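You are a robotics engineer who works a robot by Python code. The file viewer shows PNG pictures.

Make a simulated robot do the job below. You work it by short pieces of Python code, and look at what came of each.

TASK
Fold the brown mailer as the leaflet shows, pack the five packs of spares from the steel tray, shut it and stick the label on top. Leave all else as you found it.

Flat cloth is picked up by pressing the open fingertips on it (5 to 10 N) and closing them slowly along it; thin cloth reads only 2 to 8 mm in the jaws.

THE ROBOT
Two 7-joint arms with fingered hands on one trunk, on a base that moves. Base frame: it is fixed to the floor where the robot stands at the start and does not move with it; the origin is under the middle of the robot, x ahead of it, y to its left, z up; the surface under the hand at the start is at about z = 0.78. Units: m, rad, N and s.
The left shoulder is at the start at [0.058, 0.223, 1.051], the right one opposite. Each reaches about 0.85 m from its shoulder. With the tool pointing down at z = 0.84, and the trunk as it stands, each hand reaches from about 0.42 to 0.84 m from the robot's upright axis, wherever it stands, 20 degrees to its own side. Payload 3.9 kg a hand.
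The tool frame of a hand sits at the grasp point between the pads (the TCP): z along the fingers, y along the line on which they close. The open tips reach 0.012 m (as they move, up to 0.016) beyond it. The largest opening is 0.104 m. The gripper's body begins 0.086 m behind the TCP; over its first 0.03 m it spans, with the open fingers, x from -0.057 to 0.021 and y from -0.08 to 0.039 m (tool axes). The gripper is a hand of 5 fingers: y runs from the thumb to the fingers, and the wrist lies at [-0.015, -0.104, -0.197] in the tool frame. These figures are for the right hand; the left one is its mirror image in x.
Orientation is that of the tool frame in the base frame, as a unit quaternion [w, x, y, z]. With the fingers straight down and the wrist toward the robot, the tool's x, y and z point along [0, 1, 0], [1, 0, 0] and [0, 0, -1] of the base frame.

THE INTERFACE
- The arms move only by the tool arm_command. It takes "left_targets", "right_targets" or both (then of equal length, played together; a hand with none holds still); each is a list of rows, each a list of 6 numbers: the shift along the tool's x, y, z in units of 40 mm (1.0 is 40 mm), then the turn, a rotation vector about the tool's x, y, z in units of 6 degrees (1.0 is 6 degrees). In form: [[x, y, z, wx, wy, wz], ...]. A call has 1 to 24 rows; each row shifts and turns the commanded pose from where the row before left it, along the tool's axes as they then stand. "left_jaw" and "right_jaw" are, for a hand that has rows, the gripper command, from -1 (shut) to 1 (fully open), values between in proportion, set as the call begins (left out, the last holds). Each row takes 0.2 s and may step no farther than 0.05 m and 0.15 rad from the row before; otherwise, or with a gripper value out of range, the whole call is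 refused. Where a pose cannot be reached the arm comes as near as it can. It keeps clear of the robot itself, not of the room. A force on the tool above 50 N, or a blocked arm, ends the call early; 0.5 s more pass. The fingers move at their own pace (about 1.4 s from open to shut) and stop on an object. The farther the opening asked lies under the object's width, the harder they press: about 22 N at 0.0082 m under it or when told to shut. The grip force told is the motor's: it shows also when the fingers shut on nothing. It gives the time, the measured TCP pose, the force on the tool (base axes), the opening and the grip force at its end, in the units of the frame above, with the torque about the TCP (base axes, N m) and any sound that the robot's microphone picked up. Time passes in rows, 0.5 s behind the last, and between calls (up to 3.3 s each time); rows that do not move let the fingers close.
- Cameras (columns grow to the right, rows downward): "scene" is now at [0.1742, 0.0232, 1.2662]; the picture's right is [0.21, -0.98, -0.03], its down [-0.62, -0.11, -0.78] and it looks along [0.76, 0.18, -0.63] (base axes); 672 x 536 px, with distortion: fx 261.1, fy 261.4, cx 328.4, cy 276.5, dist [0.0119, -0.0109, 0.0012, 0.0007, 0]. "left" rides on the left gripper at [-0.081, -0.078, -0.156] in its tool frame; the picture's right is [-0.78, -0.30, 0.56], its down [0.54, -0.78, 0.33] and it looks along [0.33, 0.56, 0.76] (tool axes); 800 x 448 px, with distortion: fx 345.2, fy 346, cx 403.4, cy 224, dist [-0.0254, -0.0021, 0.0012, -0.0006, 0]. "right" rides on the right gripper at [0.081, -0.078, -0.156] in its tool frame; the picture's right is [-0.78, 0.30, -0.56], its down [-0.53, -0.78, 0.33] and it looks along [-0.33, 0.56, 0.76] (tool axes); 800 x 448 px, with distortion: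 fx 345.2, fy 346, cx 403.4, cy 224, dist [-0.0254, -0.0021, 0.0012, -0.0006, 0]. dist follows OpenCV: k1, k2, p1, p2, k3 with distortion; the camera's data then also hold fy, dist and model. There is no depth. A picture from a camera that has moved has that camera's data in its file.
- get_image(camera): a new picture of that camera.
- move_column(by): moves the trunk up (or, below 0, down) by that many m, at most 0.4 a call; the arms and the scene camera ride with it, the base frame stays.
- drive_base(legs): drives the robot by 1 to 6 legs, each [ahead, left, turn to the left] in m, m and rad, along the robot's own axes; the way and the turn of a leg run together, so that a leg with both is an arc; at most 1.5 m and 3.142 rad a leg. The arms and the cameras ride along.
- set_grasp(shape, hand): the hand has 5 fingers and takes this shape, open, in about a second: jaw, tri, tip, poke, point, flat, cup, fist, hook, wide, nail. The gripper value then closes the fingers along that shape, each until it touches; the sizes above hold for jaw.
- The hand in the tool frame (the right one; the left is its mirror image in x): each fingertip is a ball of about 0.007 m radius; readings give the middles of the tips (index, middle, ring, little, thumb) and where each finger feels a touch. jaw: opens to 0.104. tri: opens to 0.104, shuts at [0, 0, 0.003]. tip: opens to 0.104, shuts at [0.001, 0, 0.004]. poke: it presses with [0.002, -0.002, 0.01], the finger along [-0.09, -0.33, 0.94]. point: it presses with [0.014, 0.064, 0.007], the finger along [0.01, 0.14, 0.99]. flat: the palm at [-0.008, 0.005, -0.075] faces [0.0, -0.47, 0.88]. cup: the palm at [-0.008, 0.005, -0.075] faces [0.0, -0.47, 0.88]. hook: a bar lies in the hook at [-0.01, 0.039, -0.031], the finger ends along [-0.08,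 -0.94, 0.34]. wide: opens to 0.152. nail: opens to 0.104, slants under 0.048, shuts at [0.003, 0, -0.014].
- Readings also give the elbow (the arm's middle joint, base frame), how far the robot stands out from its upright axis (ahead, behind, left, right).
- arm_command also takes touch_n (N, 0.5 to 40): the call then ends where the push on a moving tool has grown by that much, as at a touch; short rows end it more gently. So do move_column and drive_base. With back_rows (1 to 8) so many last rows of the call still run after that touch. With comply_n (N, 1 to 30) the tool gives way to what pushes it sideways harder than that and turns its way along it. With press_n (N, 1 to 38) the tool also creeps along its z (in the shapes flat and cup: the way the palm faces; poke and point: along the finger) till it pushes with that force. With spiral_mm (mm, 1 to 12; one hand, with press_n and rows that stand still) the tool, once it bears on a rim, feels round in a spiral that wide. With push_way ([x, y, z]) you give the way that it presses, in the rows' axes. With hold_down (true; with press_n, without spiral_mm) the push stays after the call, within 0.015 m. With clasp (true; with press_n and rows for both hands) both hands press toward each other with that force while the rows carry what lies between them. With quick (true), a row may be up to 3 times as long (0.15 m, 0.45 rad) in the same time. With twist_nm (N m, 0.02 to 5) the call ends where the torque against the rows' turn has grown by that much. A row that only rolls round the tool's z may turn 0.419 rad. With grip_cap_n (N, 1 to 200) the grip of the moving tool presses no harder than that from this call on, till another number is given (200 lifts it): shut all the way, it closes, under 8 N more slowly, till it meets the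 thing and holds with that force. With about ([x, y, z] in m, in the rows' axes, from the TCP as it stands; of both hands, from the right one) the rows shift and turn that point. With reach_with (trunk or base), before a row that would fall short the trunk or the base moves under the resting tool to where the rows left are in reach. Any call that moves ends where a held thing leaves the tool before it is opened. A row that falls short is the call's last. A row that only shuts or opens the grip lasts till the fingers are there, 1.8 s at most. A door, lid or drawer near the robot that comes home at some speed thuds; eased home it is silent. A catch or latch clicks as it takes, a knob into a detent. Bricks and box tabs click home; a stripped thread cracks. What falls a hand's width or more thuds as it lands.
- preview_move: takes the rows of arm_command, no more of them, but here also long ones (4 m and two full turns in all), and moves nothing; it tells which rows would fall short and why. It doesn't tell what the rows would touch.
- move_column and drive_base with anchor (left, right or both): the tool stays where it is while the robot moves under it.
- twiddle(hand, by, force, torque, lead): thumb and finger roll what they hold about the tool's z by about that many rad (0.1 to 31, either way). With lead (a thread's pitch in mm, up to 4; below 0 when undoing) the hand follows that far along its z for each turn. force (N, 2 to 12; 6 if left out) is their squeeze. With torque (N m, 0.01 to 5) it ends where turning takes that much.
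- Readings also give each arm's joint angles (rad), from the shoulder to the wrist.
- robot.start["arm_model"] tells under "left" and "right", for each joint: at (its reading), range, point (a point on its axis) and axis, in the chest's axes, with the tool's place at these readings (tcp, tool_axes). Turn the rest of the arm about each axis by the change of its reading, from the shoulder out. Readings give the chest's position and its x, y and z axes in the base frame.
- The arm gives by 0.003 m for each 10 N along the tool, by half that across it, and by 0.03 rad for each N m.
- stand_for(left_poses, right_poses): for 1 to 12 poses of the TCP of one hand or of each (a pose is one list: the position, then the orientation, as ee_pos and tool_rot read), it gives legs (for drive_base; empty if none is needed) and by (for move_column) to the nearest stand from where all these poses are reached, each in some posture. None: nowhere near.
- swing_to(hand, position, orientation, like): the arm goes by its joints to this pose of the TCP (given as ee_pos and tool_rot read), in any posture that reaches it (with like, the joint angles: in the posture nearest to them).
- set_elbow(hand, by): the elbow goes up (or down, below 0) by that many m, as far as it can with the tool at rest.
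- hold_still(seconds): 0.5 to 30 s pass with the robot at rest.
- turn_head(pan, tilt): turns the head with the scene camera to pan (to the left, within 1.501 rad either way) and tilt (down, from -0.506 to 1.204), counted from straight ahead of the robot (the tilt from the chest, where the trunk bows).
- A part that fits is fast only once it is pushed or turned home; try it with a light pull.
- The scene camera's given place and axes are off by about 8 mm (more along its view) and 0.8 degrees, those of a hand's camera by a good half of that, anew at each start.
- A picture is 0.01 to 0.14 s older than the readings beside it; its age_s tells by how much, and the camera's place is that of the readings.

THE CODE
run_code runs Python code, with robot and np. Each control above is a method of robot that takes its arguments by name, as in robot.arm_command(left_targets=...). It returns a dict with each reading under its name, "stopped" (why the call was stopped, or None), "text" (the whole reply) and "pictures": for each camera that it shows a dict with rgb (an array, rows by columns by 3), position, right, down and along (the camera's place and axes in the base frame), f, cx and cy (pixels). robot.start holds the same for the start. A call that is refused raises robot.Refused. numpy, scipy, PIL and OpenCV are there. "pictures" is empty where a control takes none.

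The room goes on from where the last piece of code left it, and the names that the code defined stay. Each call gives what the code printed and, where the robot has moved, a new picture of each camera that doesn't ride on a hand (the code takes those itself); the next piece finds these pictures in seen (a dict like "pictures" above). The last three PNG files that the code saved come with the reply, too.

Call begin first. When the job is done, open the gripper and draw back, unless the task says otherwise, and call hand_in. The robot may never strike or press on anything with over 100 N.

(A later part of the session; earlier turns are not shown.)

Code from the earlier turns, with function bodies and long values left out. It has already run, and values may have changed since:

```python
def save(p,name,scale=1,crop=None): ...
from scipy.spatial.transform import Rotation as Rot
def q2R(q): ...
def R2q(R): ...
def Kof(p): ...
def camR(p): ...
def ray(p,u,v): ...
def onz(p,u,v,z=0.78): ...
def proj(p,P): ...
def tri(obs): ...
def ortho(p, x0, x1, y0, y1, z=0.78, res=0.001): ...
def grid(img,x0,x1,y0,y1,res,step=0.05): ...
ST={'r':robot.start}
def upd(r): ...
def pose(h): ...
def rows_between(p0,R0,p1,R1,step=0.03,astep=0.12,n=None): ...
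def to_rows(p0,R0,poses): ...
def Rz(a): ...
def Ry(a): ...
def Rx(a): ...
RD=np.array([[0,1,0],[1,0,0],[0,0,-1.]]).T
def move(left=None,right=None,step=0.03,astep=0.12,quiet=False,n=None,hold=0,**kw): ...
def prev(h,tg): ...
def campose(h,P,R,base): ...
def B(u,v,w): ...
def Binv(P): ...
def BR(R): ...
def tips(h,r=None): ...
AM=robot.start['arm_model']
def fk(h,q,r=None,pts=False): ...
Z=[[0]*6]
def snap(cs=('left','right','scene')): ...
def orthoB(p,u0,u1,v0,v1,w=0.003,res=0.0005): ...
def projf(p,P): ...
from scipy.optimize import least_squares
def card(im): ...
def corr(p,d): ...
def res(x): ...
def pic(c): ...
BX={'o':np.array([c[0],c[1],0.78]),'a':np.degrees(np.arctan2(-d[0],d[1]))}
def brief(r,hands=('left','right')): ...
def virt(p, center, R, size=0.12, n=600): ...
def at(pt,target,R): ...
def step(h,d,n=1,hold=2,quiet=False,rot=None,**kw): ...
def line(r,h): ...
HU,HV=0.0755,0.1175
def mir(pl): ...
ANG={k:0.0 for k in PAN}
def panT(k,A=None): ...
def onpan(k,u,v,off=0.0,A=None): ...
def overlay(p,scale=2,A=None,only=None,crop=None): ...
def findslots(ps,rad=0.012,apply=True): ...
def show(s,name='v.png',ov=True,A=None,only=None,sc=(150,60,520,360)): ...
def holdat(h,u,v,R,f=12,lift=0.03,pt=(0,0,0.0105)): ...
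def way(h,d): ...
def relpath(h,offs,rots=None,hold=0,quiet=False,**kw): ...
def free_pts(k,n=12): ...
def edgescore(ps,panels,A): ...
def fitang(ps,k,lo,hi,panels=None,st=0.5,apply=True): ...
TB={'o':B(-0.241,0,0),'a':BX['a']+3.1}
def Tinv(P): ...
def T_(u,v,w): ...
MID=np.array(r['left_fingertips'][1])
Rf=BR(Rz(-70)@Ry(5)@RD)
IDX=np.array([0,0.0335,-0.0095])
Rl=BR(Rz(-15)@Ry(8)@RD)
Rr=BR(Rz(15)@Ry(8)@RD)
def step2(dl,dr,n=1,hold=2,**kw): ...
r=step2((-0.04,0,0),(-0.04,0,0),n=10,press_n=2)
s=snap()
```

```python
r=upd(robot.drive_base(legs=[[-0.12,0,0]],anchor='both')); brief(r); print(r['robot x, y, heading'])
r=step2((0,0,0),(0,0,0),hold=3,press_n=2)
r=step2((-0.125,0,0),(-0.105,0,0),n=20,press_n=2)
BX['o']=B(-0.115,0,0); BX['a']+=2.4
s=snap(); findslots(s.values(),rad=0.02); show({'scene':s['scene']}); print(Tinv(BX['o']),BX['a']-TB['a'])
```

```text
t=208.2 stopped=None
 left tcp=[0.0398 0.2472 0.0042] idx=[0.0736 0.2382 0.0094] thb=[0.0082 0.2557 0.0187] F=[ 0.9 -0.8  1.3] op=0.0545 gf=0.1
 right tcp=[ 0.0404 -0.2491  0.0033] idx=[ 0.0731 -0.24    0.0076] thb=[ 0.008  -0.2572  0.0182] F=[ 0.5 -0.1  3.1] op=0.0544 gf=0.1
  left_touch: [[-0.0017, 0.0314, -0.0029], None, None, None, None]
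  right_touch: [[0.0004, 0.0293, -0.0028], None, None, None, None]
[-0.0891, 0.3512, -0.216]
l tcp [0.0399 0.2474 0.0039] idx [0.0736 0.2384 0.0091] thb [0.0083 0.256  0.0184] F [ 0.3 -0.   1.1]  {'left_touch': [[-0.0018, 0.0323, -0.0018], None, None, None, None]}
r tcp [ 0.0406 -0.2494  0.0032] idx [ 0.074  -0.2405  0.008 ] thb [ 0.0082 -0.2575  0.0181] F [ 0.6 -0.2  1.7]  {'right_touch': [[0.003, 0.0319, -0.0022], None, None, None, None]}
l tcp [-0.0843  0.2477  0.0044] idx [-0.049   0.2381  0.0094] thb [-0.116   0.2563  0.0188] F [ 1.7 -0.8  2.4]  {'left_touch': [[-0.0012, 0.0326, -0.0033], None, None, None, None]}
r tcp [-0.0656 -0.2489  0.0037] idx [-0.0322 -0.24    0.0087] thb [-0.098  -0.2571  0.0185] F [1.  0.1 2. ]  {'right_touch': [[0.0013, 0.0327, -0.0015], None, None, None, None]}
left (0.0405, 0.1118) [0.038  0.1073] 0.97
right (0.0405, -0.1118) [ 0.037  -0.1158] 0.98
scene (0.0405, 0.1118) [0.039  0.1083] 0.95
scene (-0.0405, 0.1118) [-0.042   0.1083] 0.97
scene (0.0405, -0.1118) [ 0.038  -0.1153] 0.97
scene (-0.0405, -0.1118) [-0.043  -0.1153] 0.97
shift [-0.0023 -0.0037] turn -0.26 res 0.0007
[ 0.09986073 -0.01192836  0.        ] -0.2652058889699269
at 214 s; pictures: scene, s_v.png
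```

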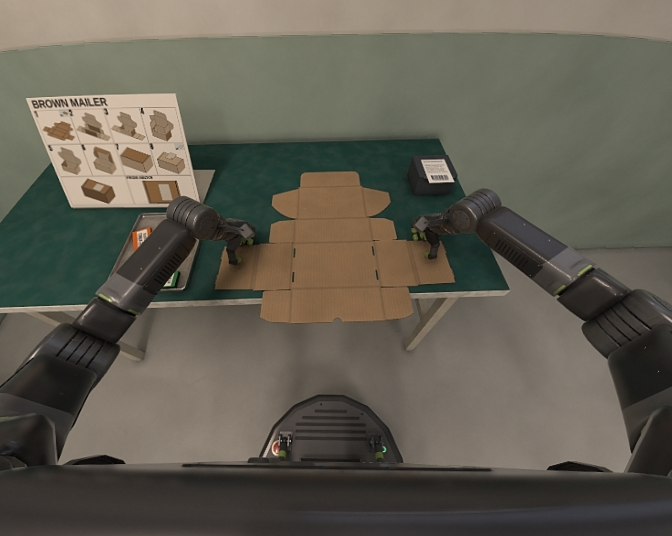

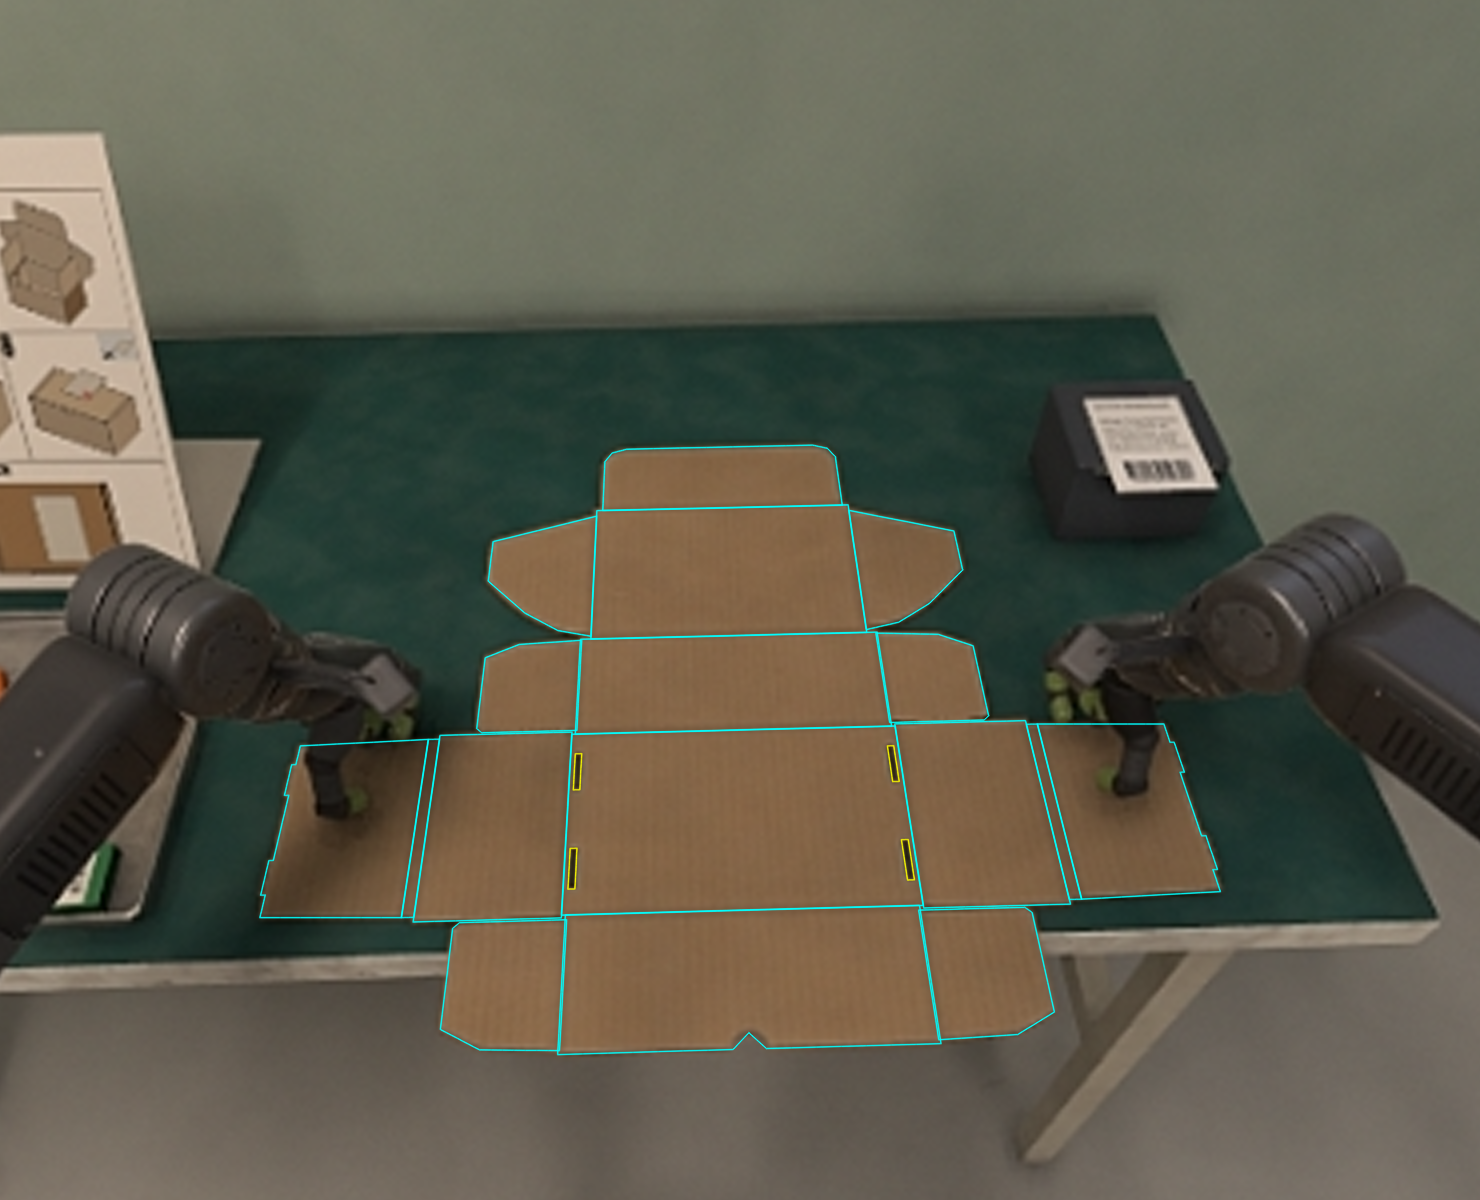

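```python
r=step2((0.01,0,0),(0.01,0,0),n=1,hold=0)
r=step2((0,0,0.08),(0,0,0.08),n=3,hold=0)
r=upd(robot.drive_base(legs=[[-0.06,-0.01,0.045]])); print(r['robot x, y, heading'],Binv(list(r['robot x, y, heading'][:2])+[0.78]))
r=upd(robot.set_grasp(shape='poke',hand='left'))
r=move(left=(B(0.045,0.06,0.07),BR(Rz(-90)@RD)),quiet=True)
holdat('left',0.045,0.06,BR(Rz(-90)@RD),f=8)
THB=np.array([0,-0.031,-0.0145])
def fpose(th,pit,rad=0.080,v=-0.04,yaw=8,off=-0.009):
    A=dict(ANG,front=th); c=onpan('front',-HU-rad,v,off,A)
    return at(THB,B(*c),BR(Ry(pit)@Rz(yaw)@RD))
path=[(B(-0.16,-0.10,0.10),BR(Ry(-20)@Rz(8)@RD)),at(THB,B(-0.205,-0.04,0.02),BR(Ry(-40)@Rz(8)@RD)),at(THB,B(-0.205,-0.04,-0.015),BR(Ry(-40)@Rz(8)@RD)),fpose(-4,-40)]
prev('right',path+[fpose(30,-35),fpose(60,-25),fpose(90,-10),fpose(120,5)])
```

```text
l tcp [0.051  0.2514 0.003 ] idx [0.0823 0.2418 0.0075] thb [0.0197 0.2611 0.0176] F [-0.   0.7  1.6]  {'left_touch': [[-0.0031, 0.0301, -0.0009], None, None, None, None]}
r tcp [ 0.0512 -0.2464  0.004 ] idx [ 0.083  -0.2394  0.0082] thb [ 0.0186 -0.2533  0.019 ] F [-0.5  0.1  0.3]  {'right_touch': [[0.0026, 0.03, -0.0015], None, None, None, None]}
l tcp [0.0492 0.2506 0.083 ] idx [0.0833 0.2401 0.0874] thb [0.0179 0.2602 0.0975] F [-0.5  0.1  0.6]  {}
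r tcp [ 0.0532 -0.2434  0.0808] idx [ 0.0876 -0.2358  0.0849] thb [ 0.0201 -0.2494  0.0959] F [ 0.5 -0.5  0.1]  {}
[-0.1409, 0.3529, -0.172] [-0.56567864  0.01855216  0.        ]
l tcp [0.0381 0.0644 0.0194] idx [0.0366 0.0653 0.0165] thb [0.0325 0.0668 0.0617] F [-0.1 -0.  -0. ]  {'left_still pressing with': 8, 'left hand out of reach, approached as far as the arm can': 'row 2 (row 2: the arm is stretched; short by 0.0 m and 0.0 rad)'}
every row is in reach
right fingertips at the last pose, as now bent (base frame): [[0.427, 0.202, 0.846], [0.392, 0.194, 0.887], [0.389, 0.178, 0.895], [0.388, 0.167, 0.902], [0.358, 0.205, 0.853]]
at 227 s; pictures: scene
```

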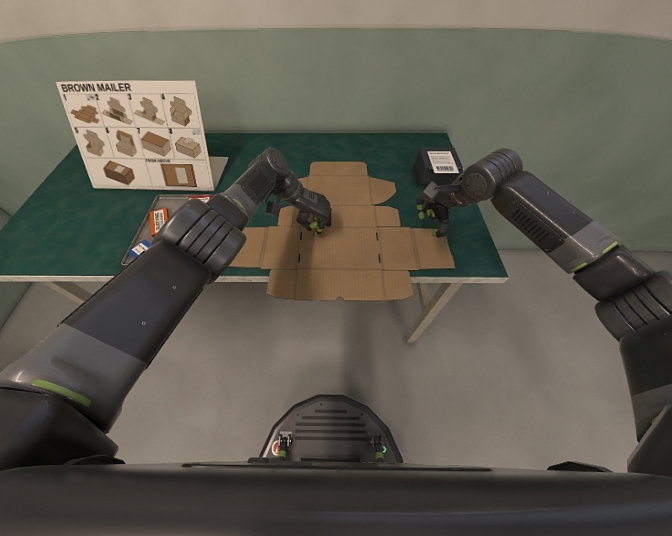

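```python
def ik(h,P,R,q0=None,r=None):
    r=r or ST['r']; q0=np.array(q0 if q0 is not None else r[h+'_joint angles']); rg=np.array(AM[h]['range'])
    lo,hi=rg[:,0]+0.03,rg[:,1]-0.03; lo[3]=0.25
    def f(q):
        p,RR=fk(h,q,r); return np.concatenate([(p-P)*10,Rot.from_matrix(RR.T@R).as_rotvec()*2,0.01*(q-q0)])
    so=least_squares(f,np.clip(q0,lo+1e-3,hi-1e-3),bounds=(lo,hi),max_nfev=60)
    p,RR=fk(h,so.x,r); return so.x,np.linalg.norm(p-P),np.linalg.norm(Rot.from_matrix(RR.T@R).as_rotvec())
r=move(left=(B(0.04,0.07,0.12),BR(Rz(-65)@RD)),right=(B(-0.05,-0.22,0.14),BR(Rz(15)@RD)),quiet=True)
r=upd(robot.move_column(by=-0.06)); print(r['chest position'],r['chest axes'][0])
for y in(-60,-75,-90): print(y,ik('left',B(0.045,0.07,0.012),BR(Rz(y)@RD)))
holdat('left',0.045,0.07,BR(Rz(-75)@RD),f=8)
prev('right',path+[fpose(30,-35),fpose(60,-25),fpose(90,-10),fpose(120,5)])
```

```text
[-0.1469, 0.3511, 1.1217] [0.9816, -0.1692, -0.0886]
-60 (array([ 1.00076879,  0.18432065, -0.6246131 ,  1.09422221,  0.97040798,
       -1.27041987, -0.60804455]), np.float64(4.531843105236923e-07), np.float64(3.087239081757722e-06))
-75 (array([ 1.07956981,  0.14206284, -0.61444691,  0.906565  ,  1.1092348 ,
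       -1.35230954, -0.94991437]), np.float64(3.5631972808661407e-06), np.float64(2.0847373525812242e-05))
-90 (array([ 1.18904726,  0.06433982, -0.59526166,  0.63896817,  1.17650869,
       -1.45714086, -1.30301696]), np.float64(1.1354858458791642e-05), np.float64(6.580011210083167e-05))
l tcp [0.0451 0.0703 0.0134] idx [0.0427 0.0711 0.0101] thb [0.039  0.0716 0.0557] F [-0.4 -0.4  6.9]  {'left_still pressing with': 8, 'left_touch': [[-0.005, 0.0024, 0.0105], None, None, None, None]}
every row is in reach
right fingertips at the last pose, as now bent (base frame): [[0.427, 0.202, 0.845], [0.392, 0.194, 0.886], [0.389, 0.178, 0.894], [0.388, 0.167, 0.901], [0.358, 0.205, 0.852]]
at 235 s; pictures: scene
```

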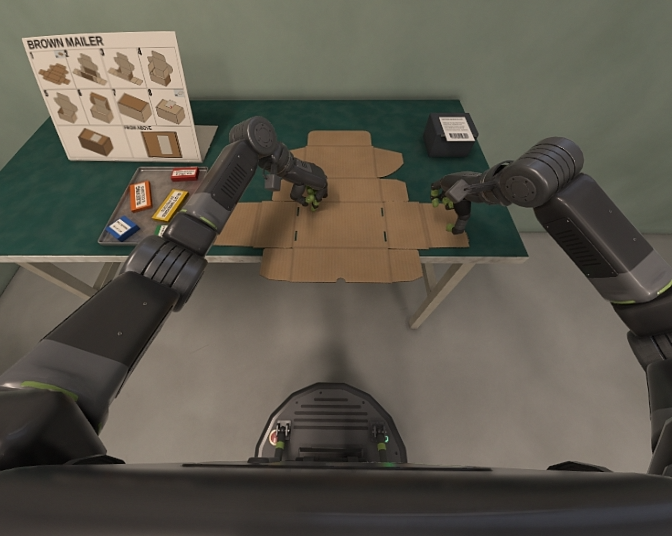

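```python
r=move(right=path,right_jaw=-0.1,step=0.02,quiet=True); line(r,'right')
s=snap(); findslots(s.values())
for th,pit in((15,-38),(30,-35),(45,-30)):
    r=move(right=fpose(th,pit),step=0.008,hold=3,quiet=True); line(r,'right')
s=snap(); fitang(s,'front',0,90,['front','efL','efR']); show(s,only=['base','front','efL','efR'])
```

```text
r tcp [-0.1244 -0.0376 -0.0014] idx [-0.1102 -0.0325  0.0282] thb [-0.1577 -0.0411 -0.0098] F [-0.1 -0.3 -0.2]  {}
left (0.0405, 0.1118) [0.04   0.1098] 0.94
left (-0.0405, 0.1118) [-0.041   0.1093] 0.96
left (0.0405, -0.1118) [ 0.0405 -0.1143] 0.97
right (0.0405, 0.1118) [0.038  0.1113] 0.87
right (-0.0405, 0.1118) [-0.043   0.1113] 0.94
scene (0.0405, 0.1118) [0.041  0.1123] 0.93
scene (-0.0405, 0.1118) [-0.041   0.1118] 0.95
scene (0.0405, -0.1118) [ 0.041  -0.1113] 0.97
scene (-0.0405, -0.1118) [-0.04   -0.1118] 0.98
shift [-0.0004 -0.0008] turn 0.29 res 0.0019
r tcp [-0.1212 -0.0351  0.0172] idx [-0.1062 -0.0299  0.0464] thb [-0.1548 -0.0388  0.0099] F [-0.3 -0.6 -2.2]  {'right_touch': [None, None, None, None, [-0.0003, -0.0264, -0.0191]]}
r tcp [-0.1166 -0.0344  0.0417] idx [-0.0999 -0.0295  0.07  ] thb [-0.1505 -0.0377  0.0362] F [-1.9 -0.5 -2.2]  {'right_touch': [None, None, None, None, [0.0002, -0.026, -0.0181]]}
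r tcp [-0.1059 -0.0355  0.0567] idx [-0.0867 -0.0306  0.0834] thb [-0.1402 -0.0387  0.0543] F [-4.8 -1.1 -1.6]  {'right_touch': [None, None, None, None, [-0.0048, -0.0393, -0.0383]]}
front -> 40.0 score 50.4 median 16.8
at 244 s; pictures: scene, s_v.png, v.png
```

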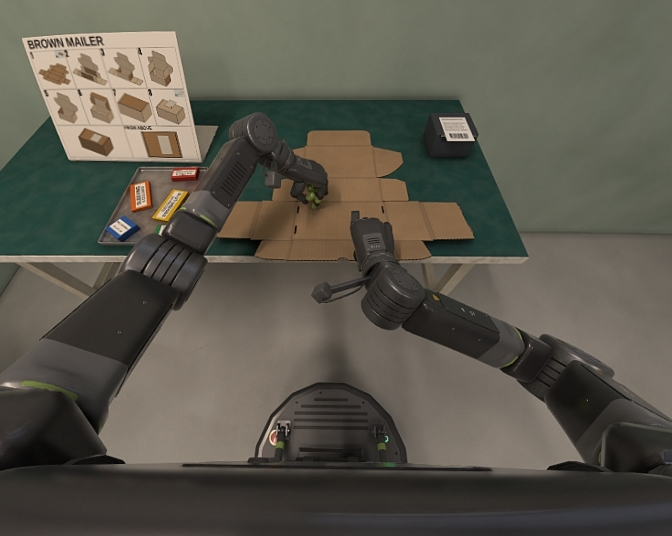

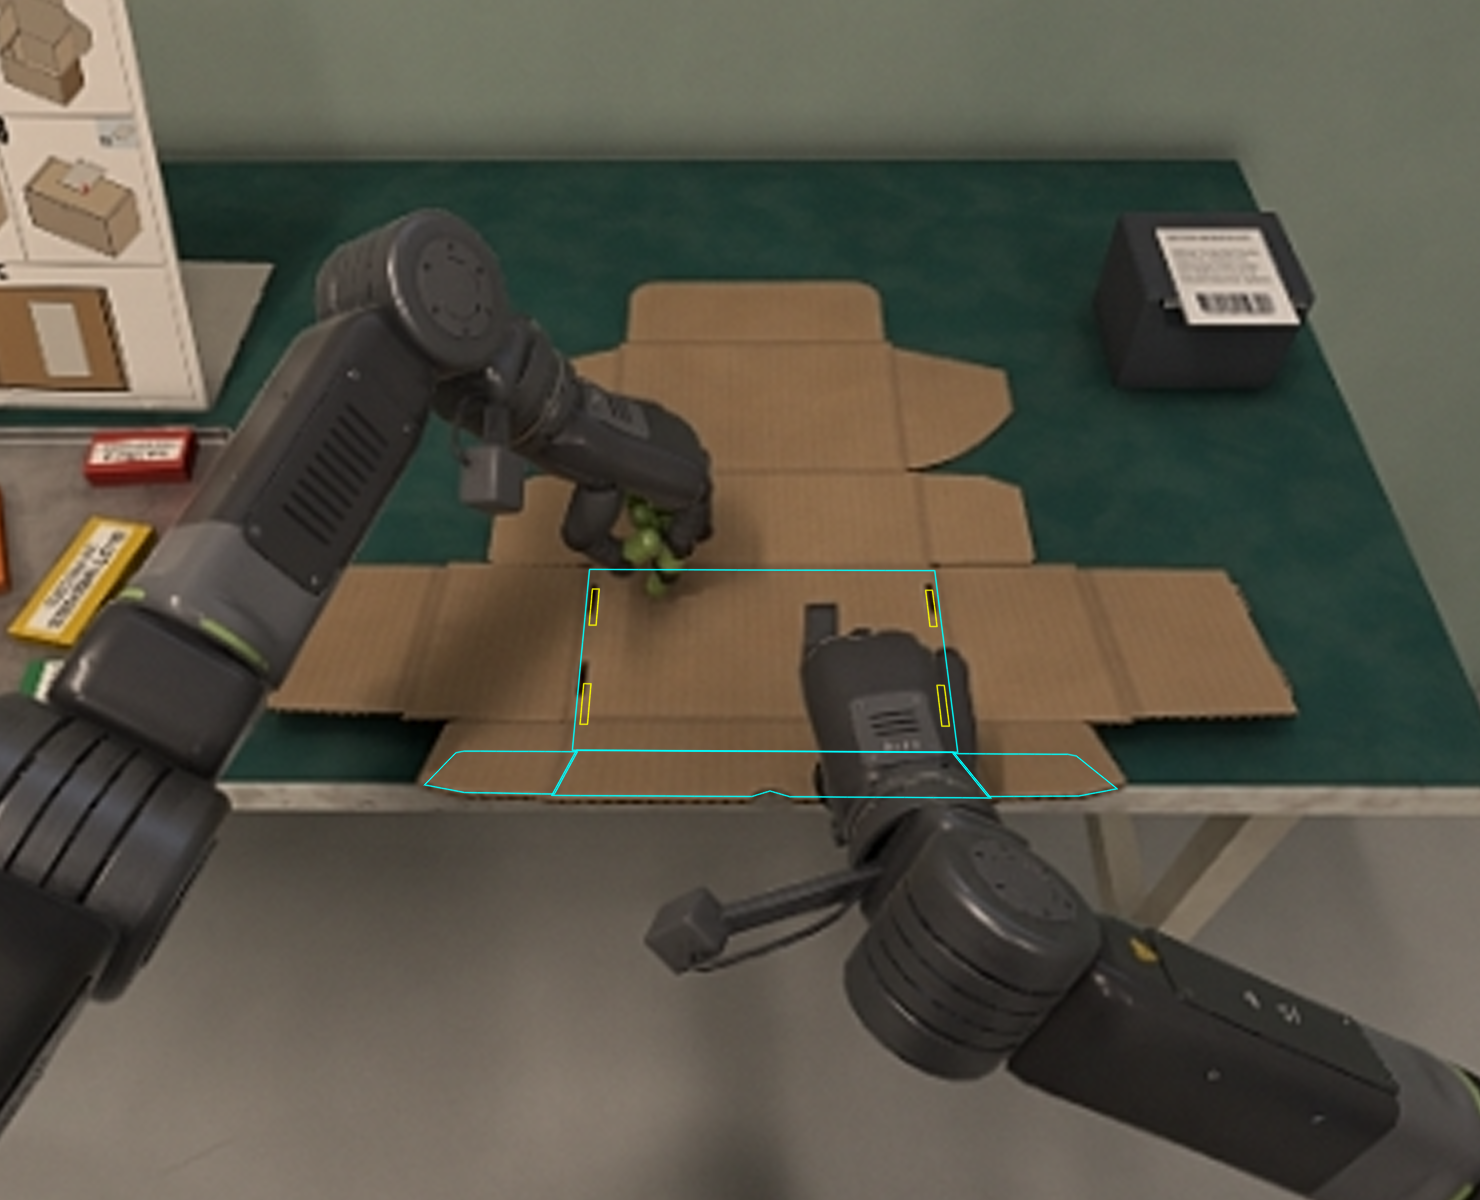

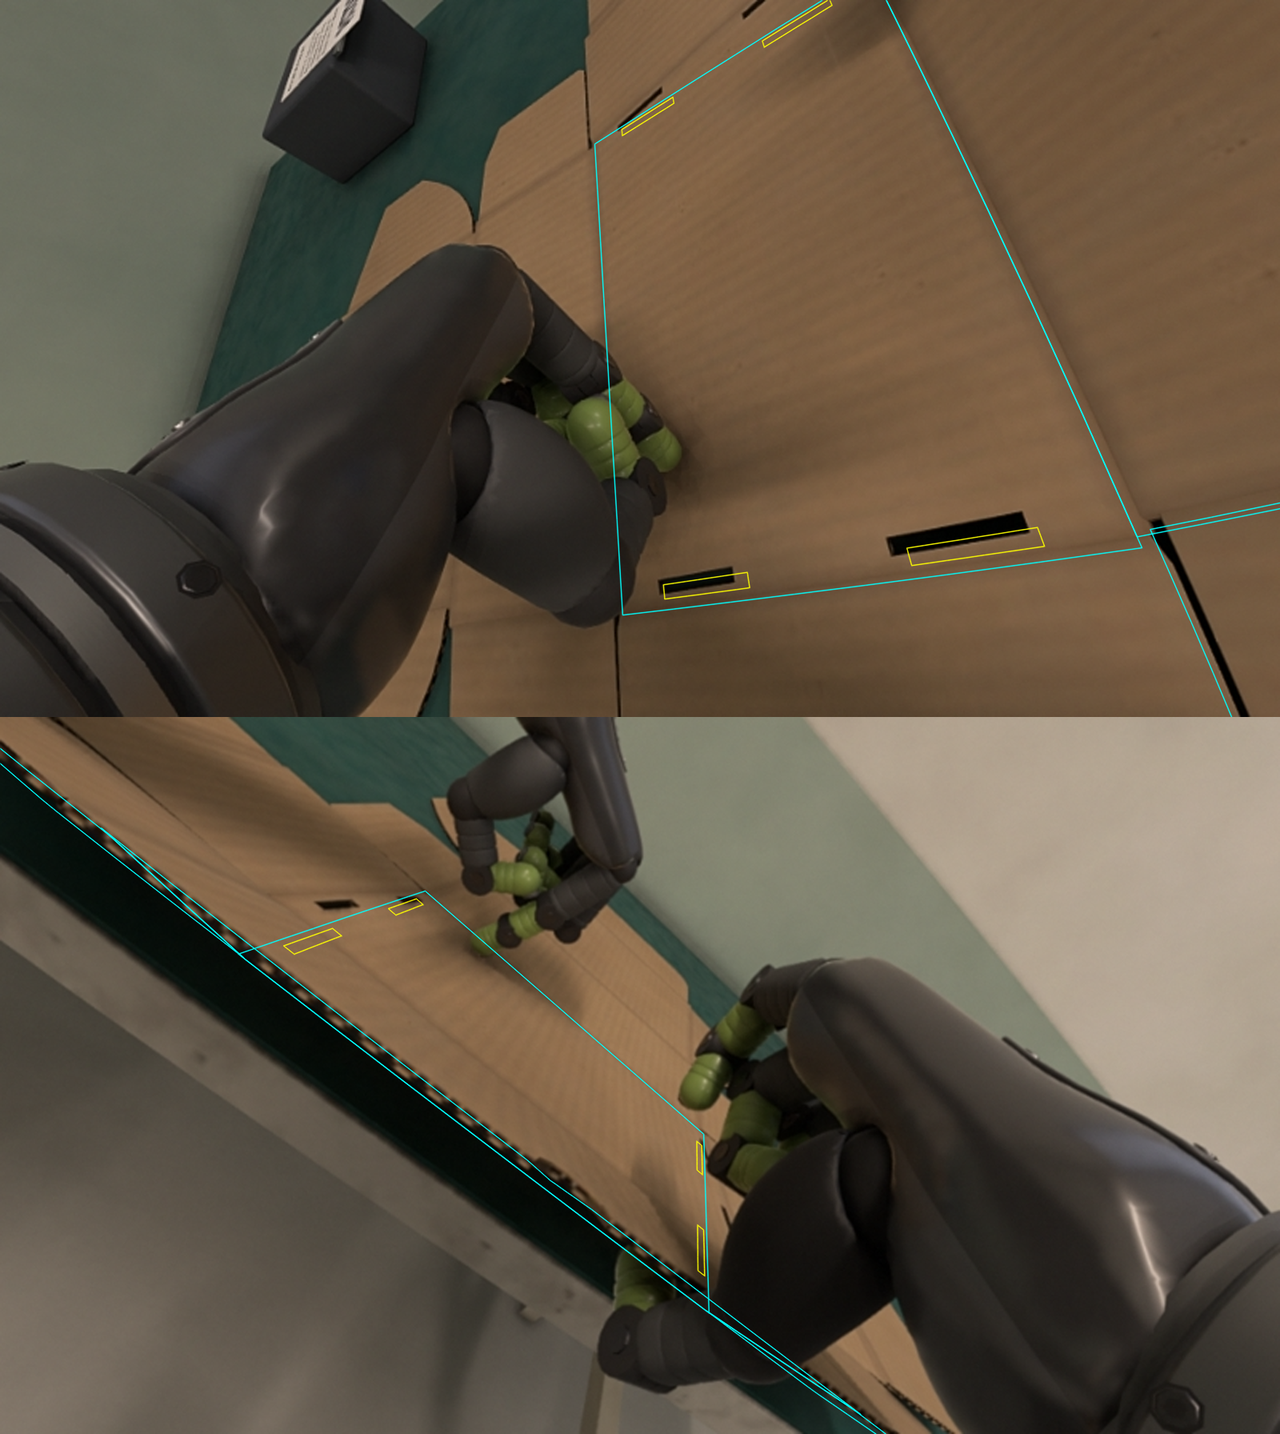

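```python
r=move(right=[fpose(30,-35),fpose(15,-38),fpose(-4,-40)],step=0.008,hold=1,quiet=True); line(r,'right')
r=step('left',(0,0,0.015),hold=0)
holdat('left',0.005,0.065,BR(Rz(-75)@Ry(-12)@RD),f=13)
s=snap(); findslots(s.values()); fitang(s,'front',-3,40,['front','efL','efR'])
for th,pit in((15,-40),(30,-38),(45,-33)):
    r=move(right=fpose(th,pit,rad=0.083),step=0.008,hold=3,quiet=True); line(r,'right')
s=snap(); findslots(s.values()); fitang(s,'front',0,90,['front','efL','efR']); show(s,only=['base','front','efL','efR'])
```

```text
r tcp [-0.1199 -0.0371 -0.006 ] idx [-0.1055 -0.032   0.0235] thb [-0.1523 -0.0409 -0.0146] F [0.2 0.2 0.1]  {}
l tcp [0.0437 0.0713 0.0228] idx [0.0416 0.0709 0.0201] thb [0.0376 0.0726 0.0651] F [ 0.5 -1.  -0.3]  {}
l tcp [0.0058 0.0677 0.0134] idx [0.0043 0.0666 0.0108] thb [-0.0028  0.0775  0.0541] F [-0.8 -1.2 10. ]  {'left_still pressing with': 13, 'left_touch': [[-0.0046, 0.0043, 0.0109], None, None, None, None]}
left (-0.0405, 0.1118) [-0.0395  0.1113] 0.92
left (0.0405, -0.1118) [ 0.0425 -0.1113] 0.97
left (-0.0405, -0.1118) [-0.0385 -0.1118] 0.97
right (0.0405, 0.1118) [0.0385 0.1123] 0.91
right (-0.0405, 0.1118) [-0.0405  0.1123] 0.87
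scene (-0.0405, 0.1118) [-0.039   0.1118] 0.91
scene (0.0405, -0.1118) [ 0.043  -0.1113] 0.96
scene (-0.0405, -0.1118) [-0.0375 -0.1118] 0.98
shift [0.0012 0.0003] turn 0.55 res 0.0022
front -> 3.0 score 66.0 median 30.3
r tcp [-0.1244 -0.0354  0.0241] idx [-0.1104 -0.0303  0.0538] thb [-0.1568 -0.0392  0.0151] F [ 0.5  0.2 -2.9]  {'right_touch': [None, None, None, None, [0.0007, -0.0263, -0.0184]]}
r tcp [-0.1202 -0.0359  0.0428] idx [-0.1052 -0.031   0.072 ] thb [-0.1542 -0.0396  0.0349] F [-0.2  0.2 -4.3]  {'right_touch': [None, None, None, None, [-0.0003, -0.0254, -0.0171]]}
r tcp [-0.1046 -0.0366  0.0584] idx [-0.0868 -0.0317  0.086 ] thb [-0.1387 -0.0404  0.0522] F [-2.6 -0.1 -2. ]  {'right_touch': [None, None, None, None, [0.0006, -0.0263, -0.016]]}
left (-0.0405, 0.1118) [-0.04    0.1113] 0.92
left (0.0405, -0.1118) [ 0.0405 -0.1133] 0.96
left (-0.0405, -0.1118) [-0.041  -0.1128] 0.95
right (0.0405, -0.1118) [ 0.0405 -0.1108] 0.95
scene (-0.0405, 0.1118) [-0.0395  0.1118] 0.91
scene (0.0405, -0.1118) [ 0.041  -0.1118] 0.96
scene (-0.0405, -0.1118) [-0.037  -0.1143] 0.71
shift [ 0.0007 -0.0006] turn 0.07 res 0.0027
front -> 44.5 score 63.9 median 24.1
at 257 s; pictures: scene, s_v.png, v.png
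```

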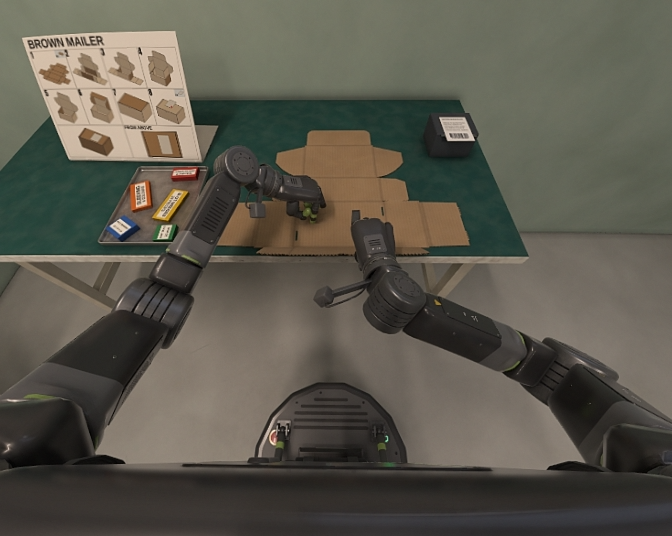

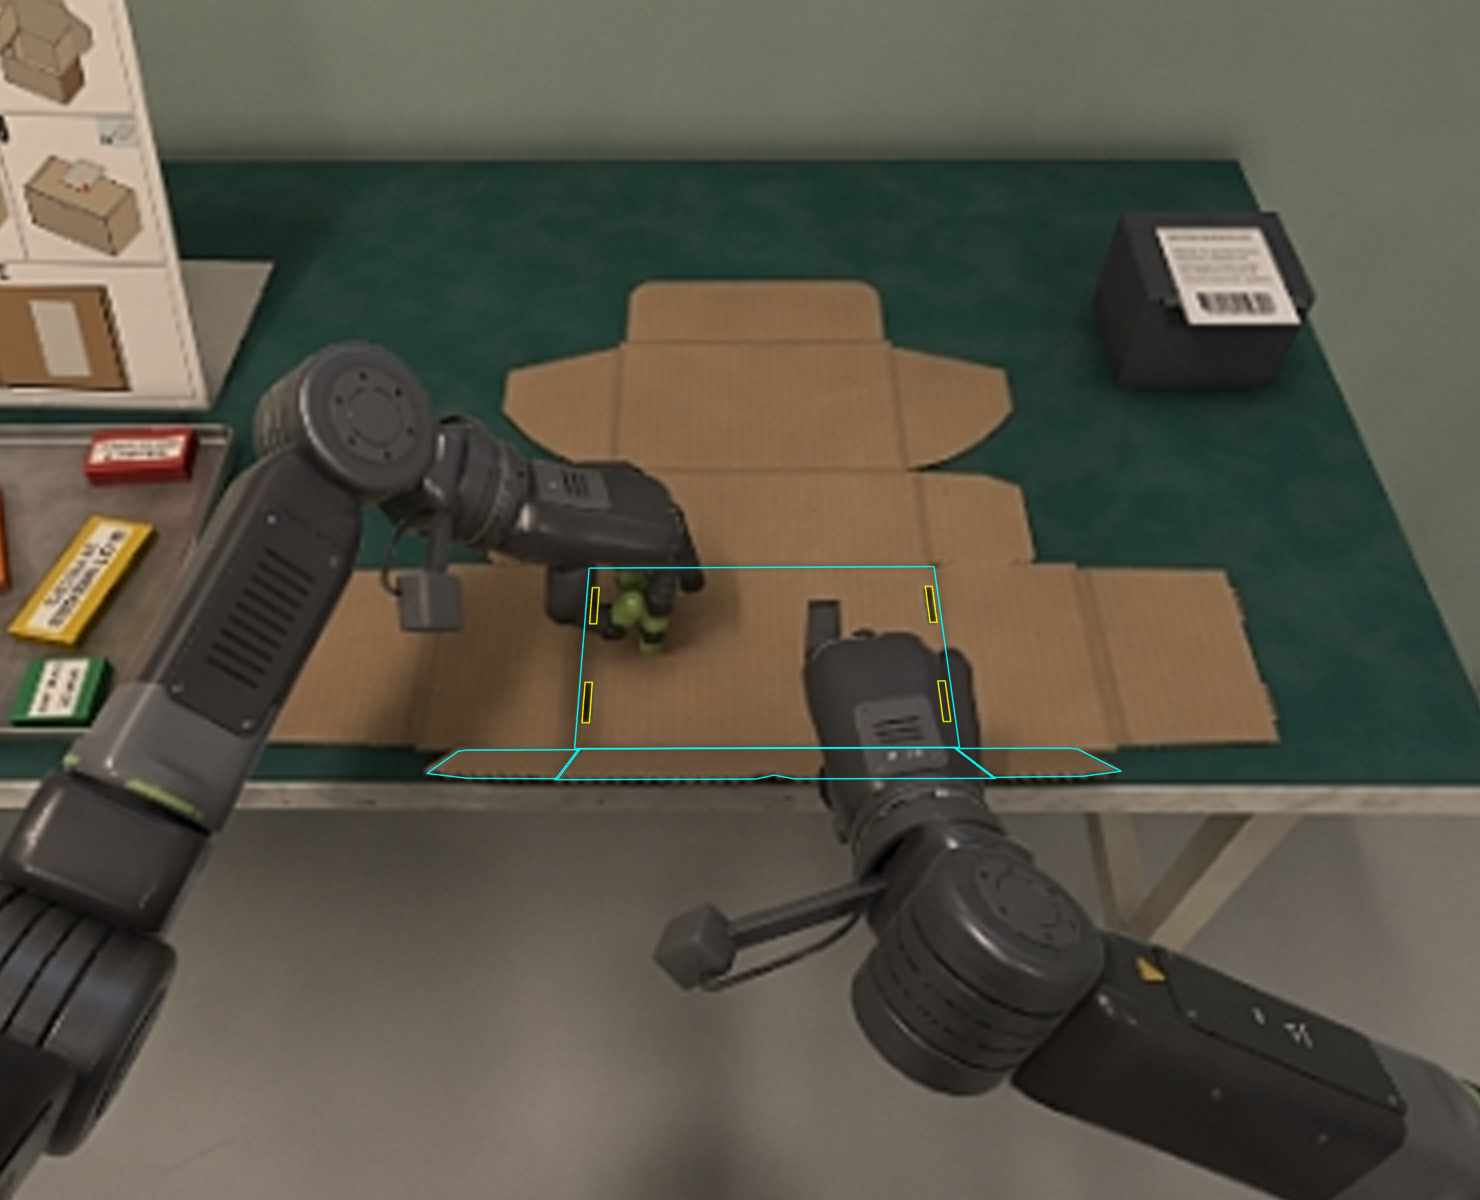

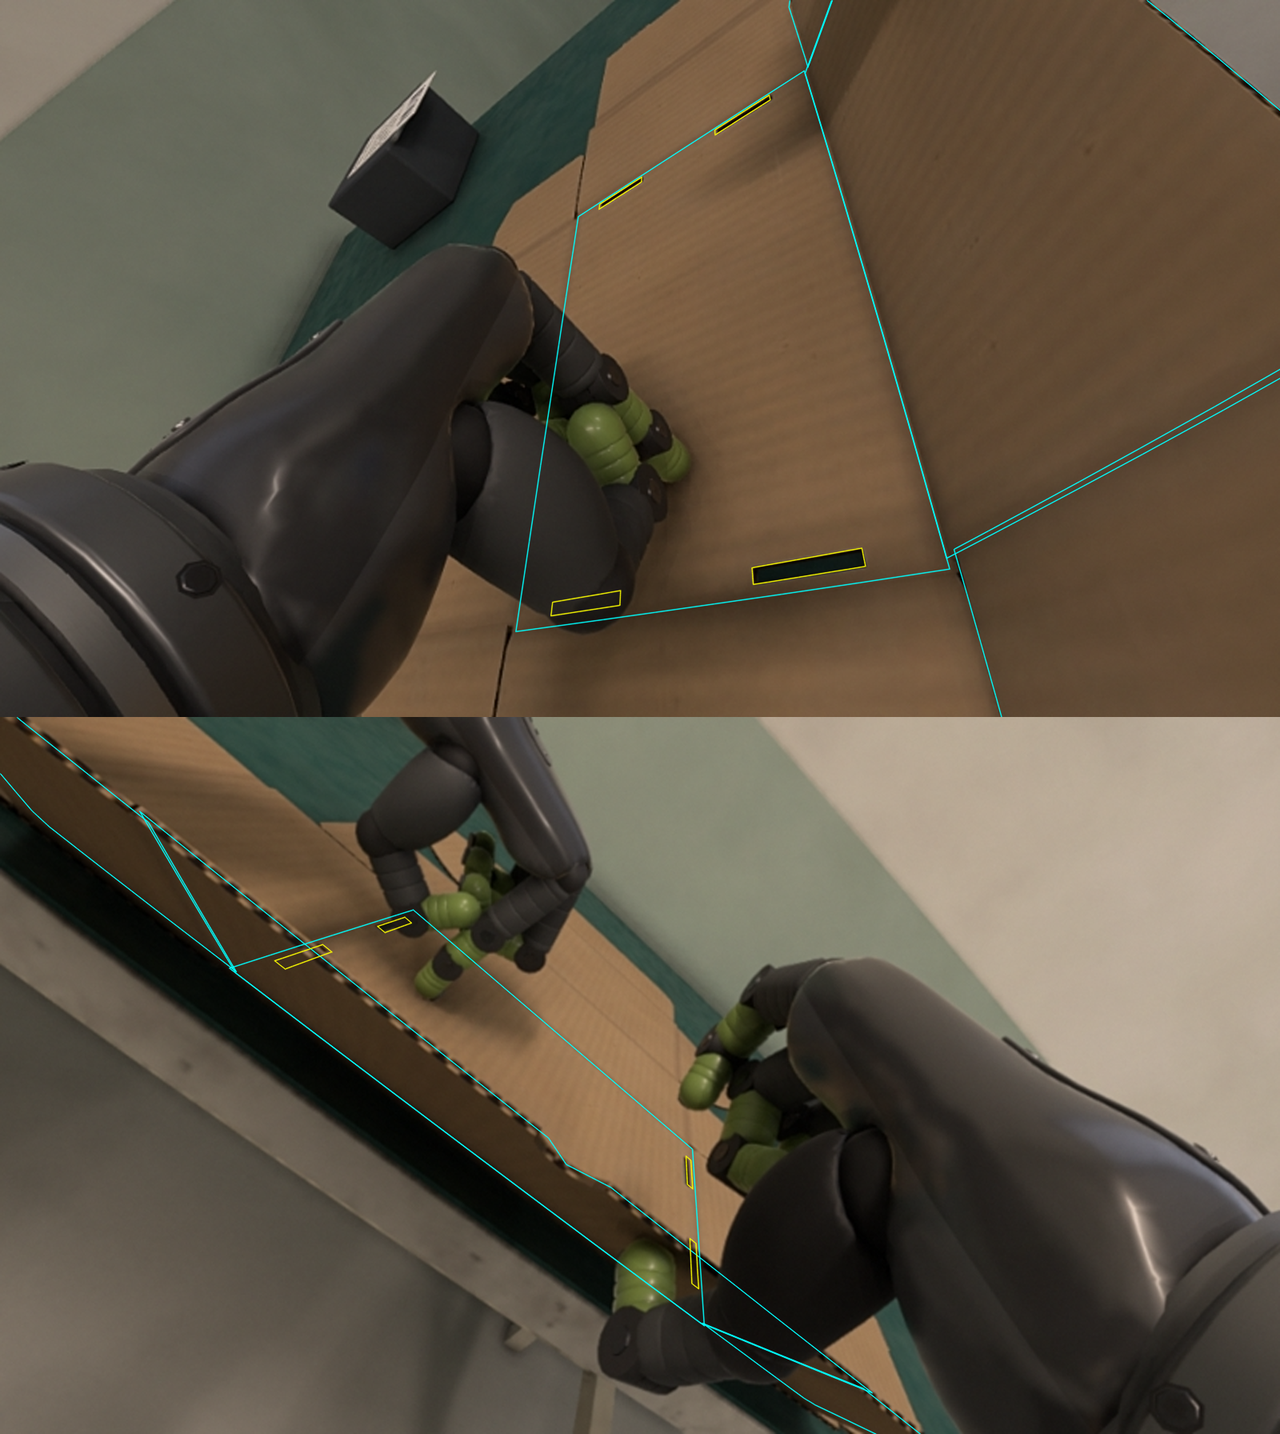

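```python
for th,pit in((60,-28),(78,-20),(95,-12)):
    r=move(right=fpose(th,pit,rad=0.083),step=0.008,hold=3,quiet=True); line(r,'right')
s=snap(); fitang(s,'front',60,120,['front','efL','efR'])
for th,pit in((85,-16),(75,-20),(60,-28),(45,-33)):
    r=move(right=fpose(th,pit,rad=0.083),step=0.008,hold=3,quiet=True); line(r,'right')
s=snap(); findslots(s.values()); fitang(s,'front',30,110,['front','efL','efR']); show(s,only=['base','front','efL','efR'])
```

```text
r tcp [-0.0932 -0.0333  0.072 ] idx [-0.0732 -0.0281  0.098 ] thb [-0.1278 -0.0362  0.0708] F [-2.  -0.5 -2.5]  {'right_touch': [None, None, None, None, [0.0006, -0.025, -0.0151]]}
r tcp [-0.0677 -0.0373  0.0785] idx [-0.0442 -0.0324  0.1015] thb [-0.1021 -0.0401  0.0822] F [-2.9  0.6 -1.5]  {'right_touch': [None, None, None, None, [-0.0014, -0.0253, -0.0106]]}
r tcp [-0.0429 -0.0343  0.077 ] idx [-0.0165 -0.0294  0.0965] thb [-0.0765 -0.0369  0.0854] F [-2.8 -0.8 -0.4]  {'right_touch': [None, None, None, None, [-0.0031, -0.0263, -0.0059]]}
front -> 95.0 score 54.9 median 31.0
r tcp [-0.0598 -0.0363  0.08  ] idx [-0.0347 -0.0313  0.1012] thb [-0.0945 -0.0399  0.0847] F [-1.2  0.   0.4]  {'right_touch': [None, None, None, None, [-0.0002, -0.0249, -0.0122]]}
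r tcp [-0.0708 -0.0359  0.0739] idx [-0.0473 -0.0309  0.0969] thb [-0.1047 -0.0391  0.0779] F [-0.9 -0.4  0.1]  {'right_touch': [None, None, None, None, [-0.0005, -0.0235, -0.0144]]}
r tcp [-0.0899 -0.0366  0.0713] idx [-0.07   -0.0315  0.0974] thb [-0.1241 -0.0398  0.0705] F [-0.2 -0.1  0.4]  {}
r tcp [-0.1087 -0.0376  0.0593] idx [-0.0909 -0.0325  0.0869] thb [-0.1427 -0.0408  0.0557] F [ 0.1 -0.   0.1]  {}
left (-0.0405, 0.1118) [-0.04    0.1113] 0.92
left (0.0405, -0.1118) [ 0.0415 -0.1118] 0.96
left (-0.0405, -0.1118) [-0.0395 -0.1113] 0.93
scene (-0.0405, 0.1118) [-0.04    0.1123] 0.92
scene (0.0405, -0.1118) [ 0.0415 -0.1113] 0.96
scene (-0.0405, -0.1118) [-0.031  -0.1163] 0.72
shift [ 0.0018 -0.0004] turn 0.7 res 0.0063
front -> 55.5 score 74.4 median 32.9
at 269 s; pictures: scene, s_v.png, v.png
```

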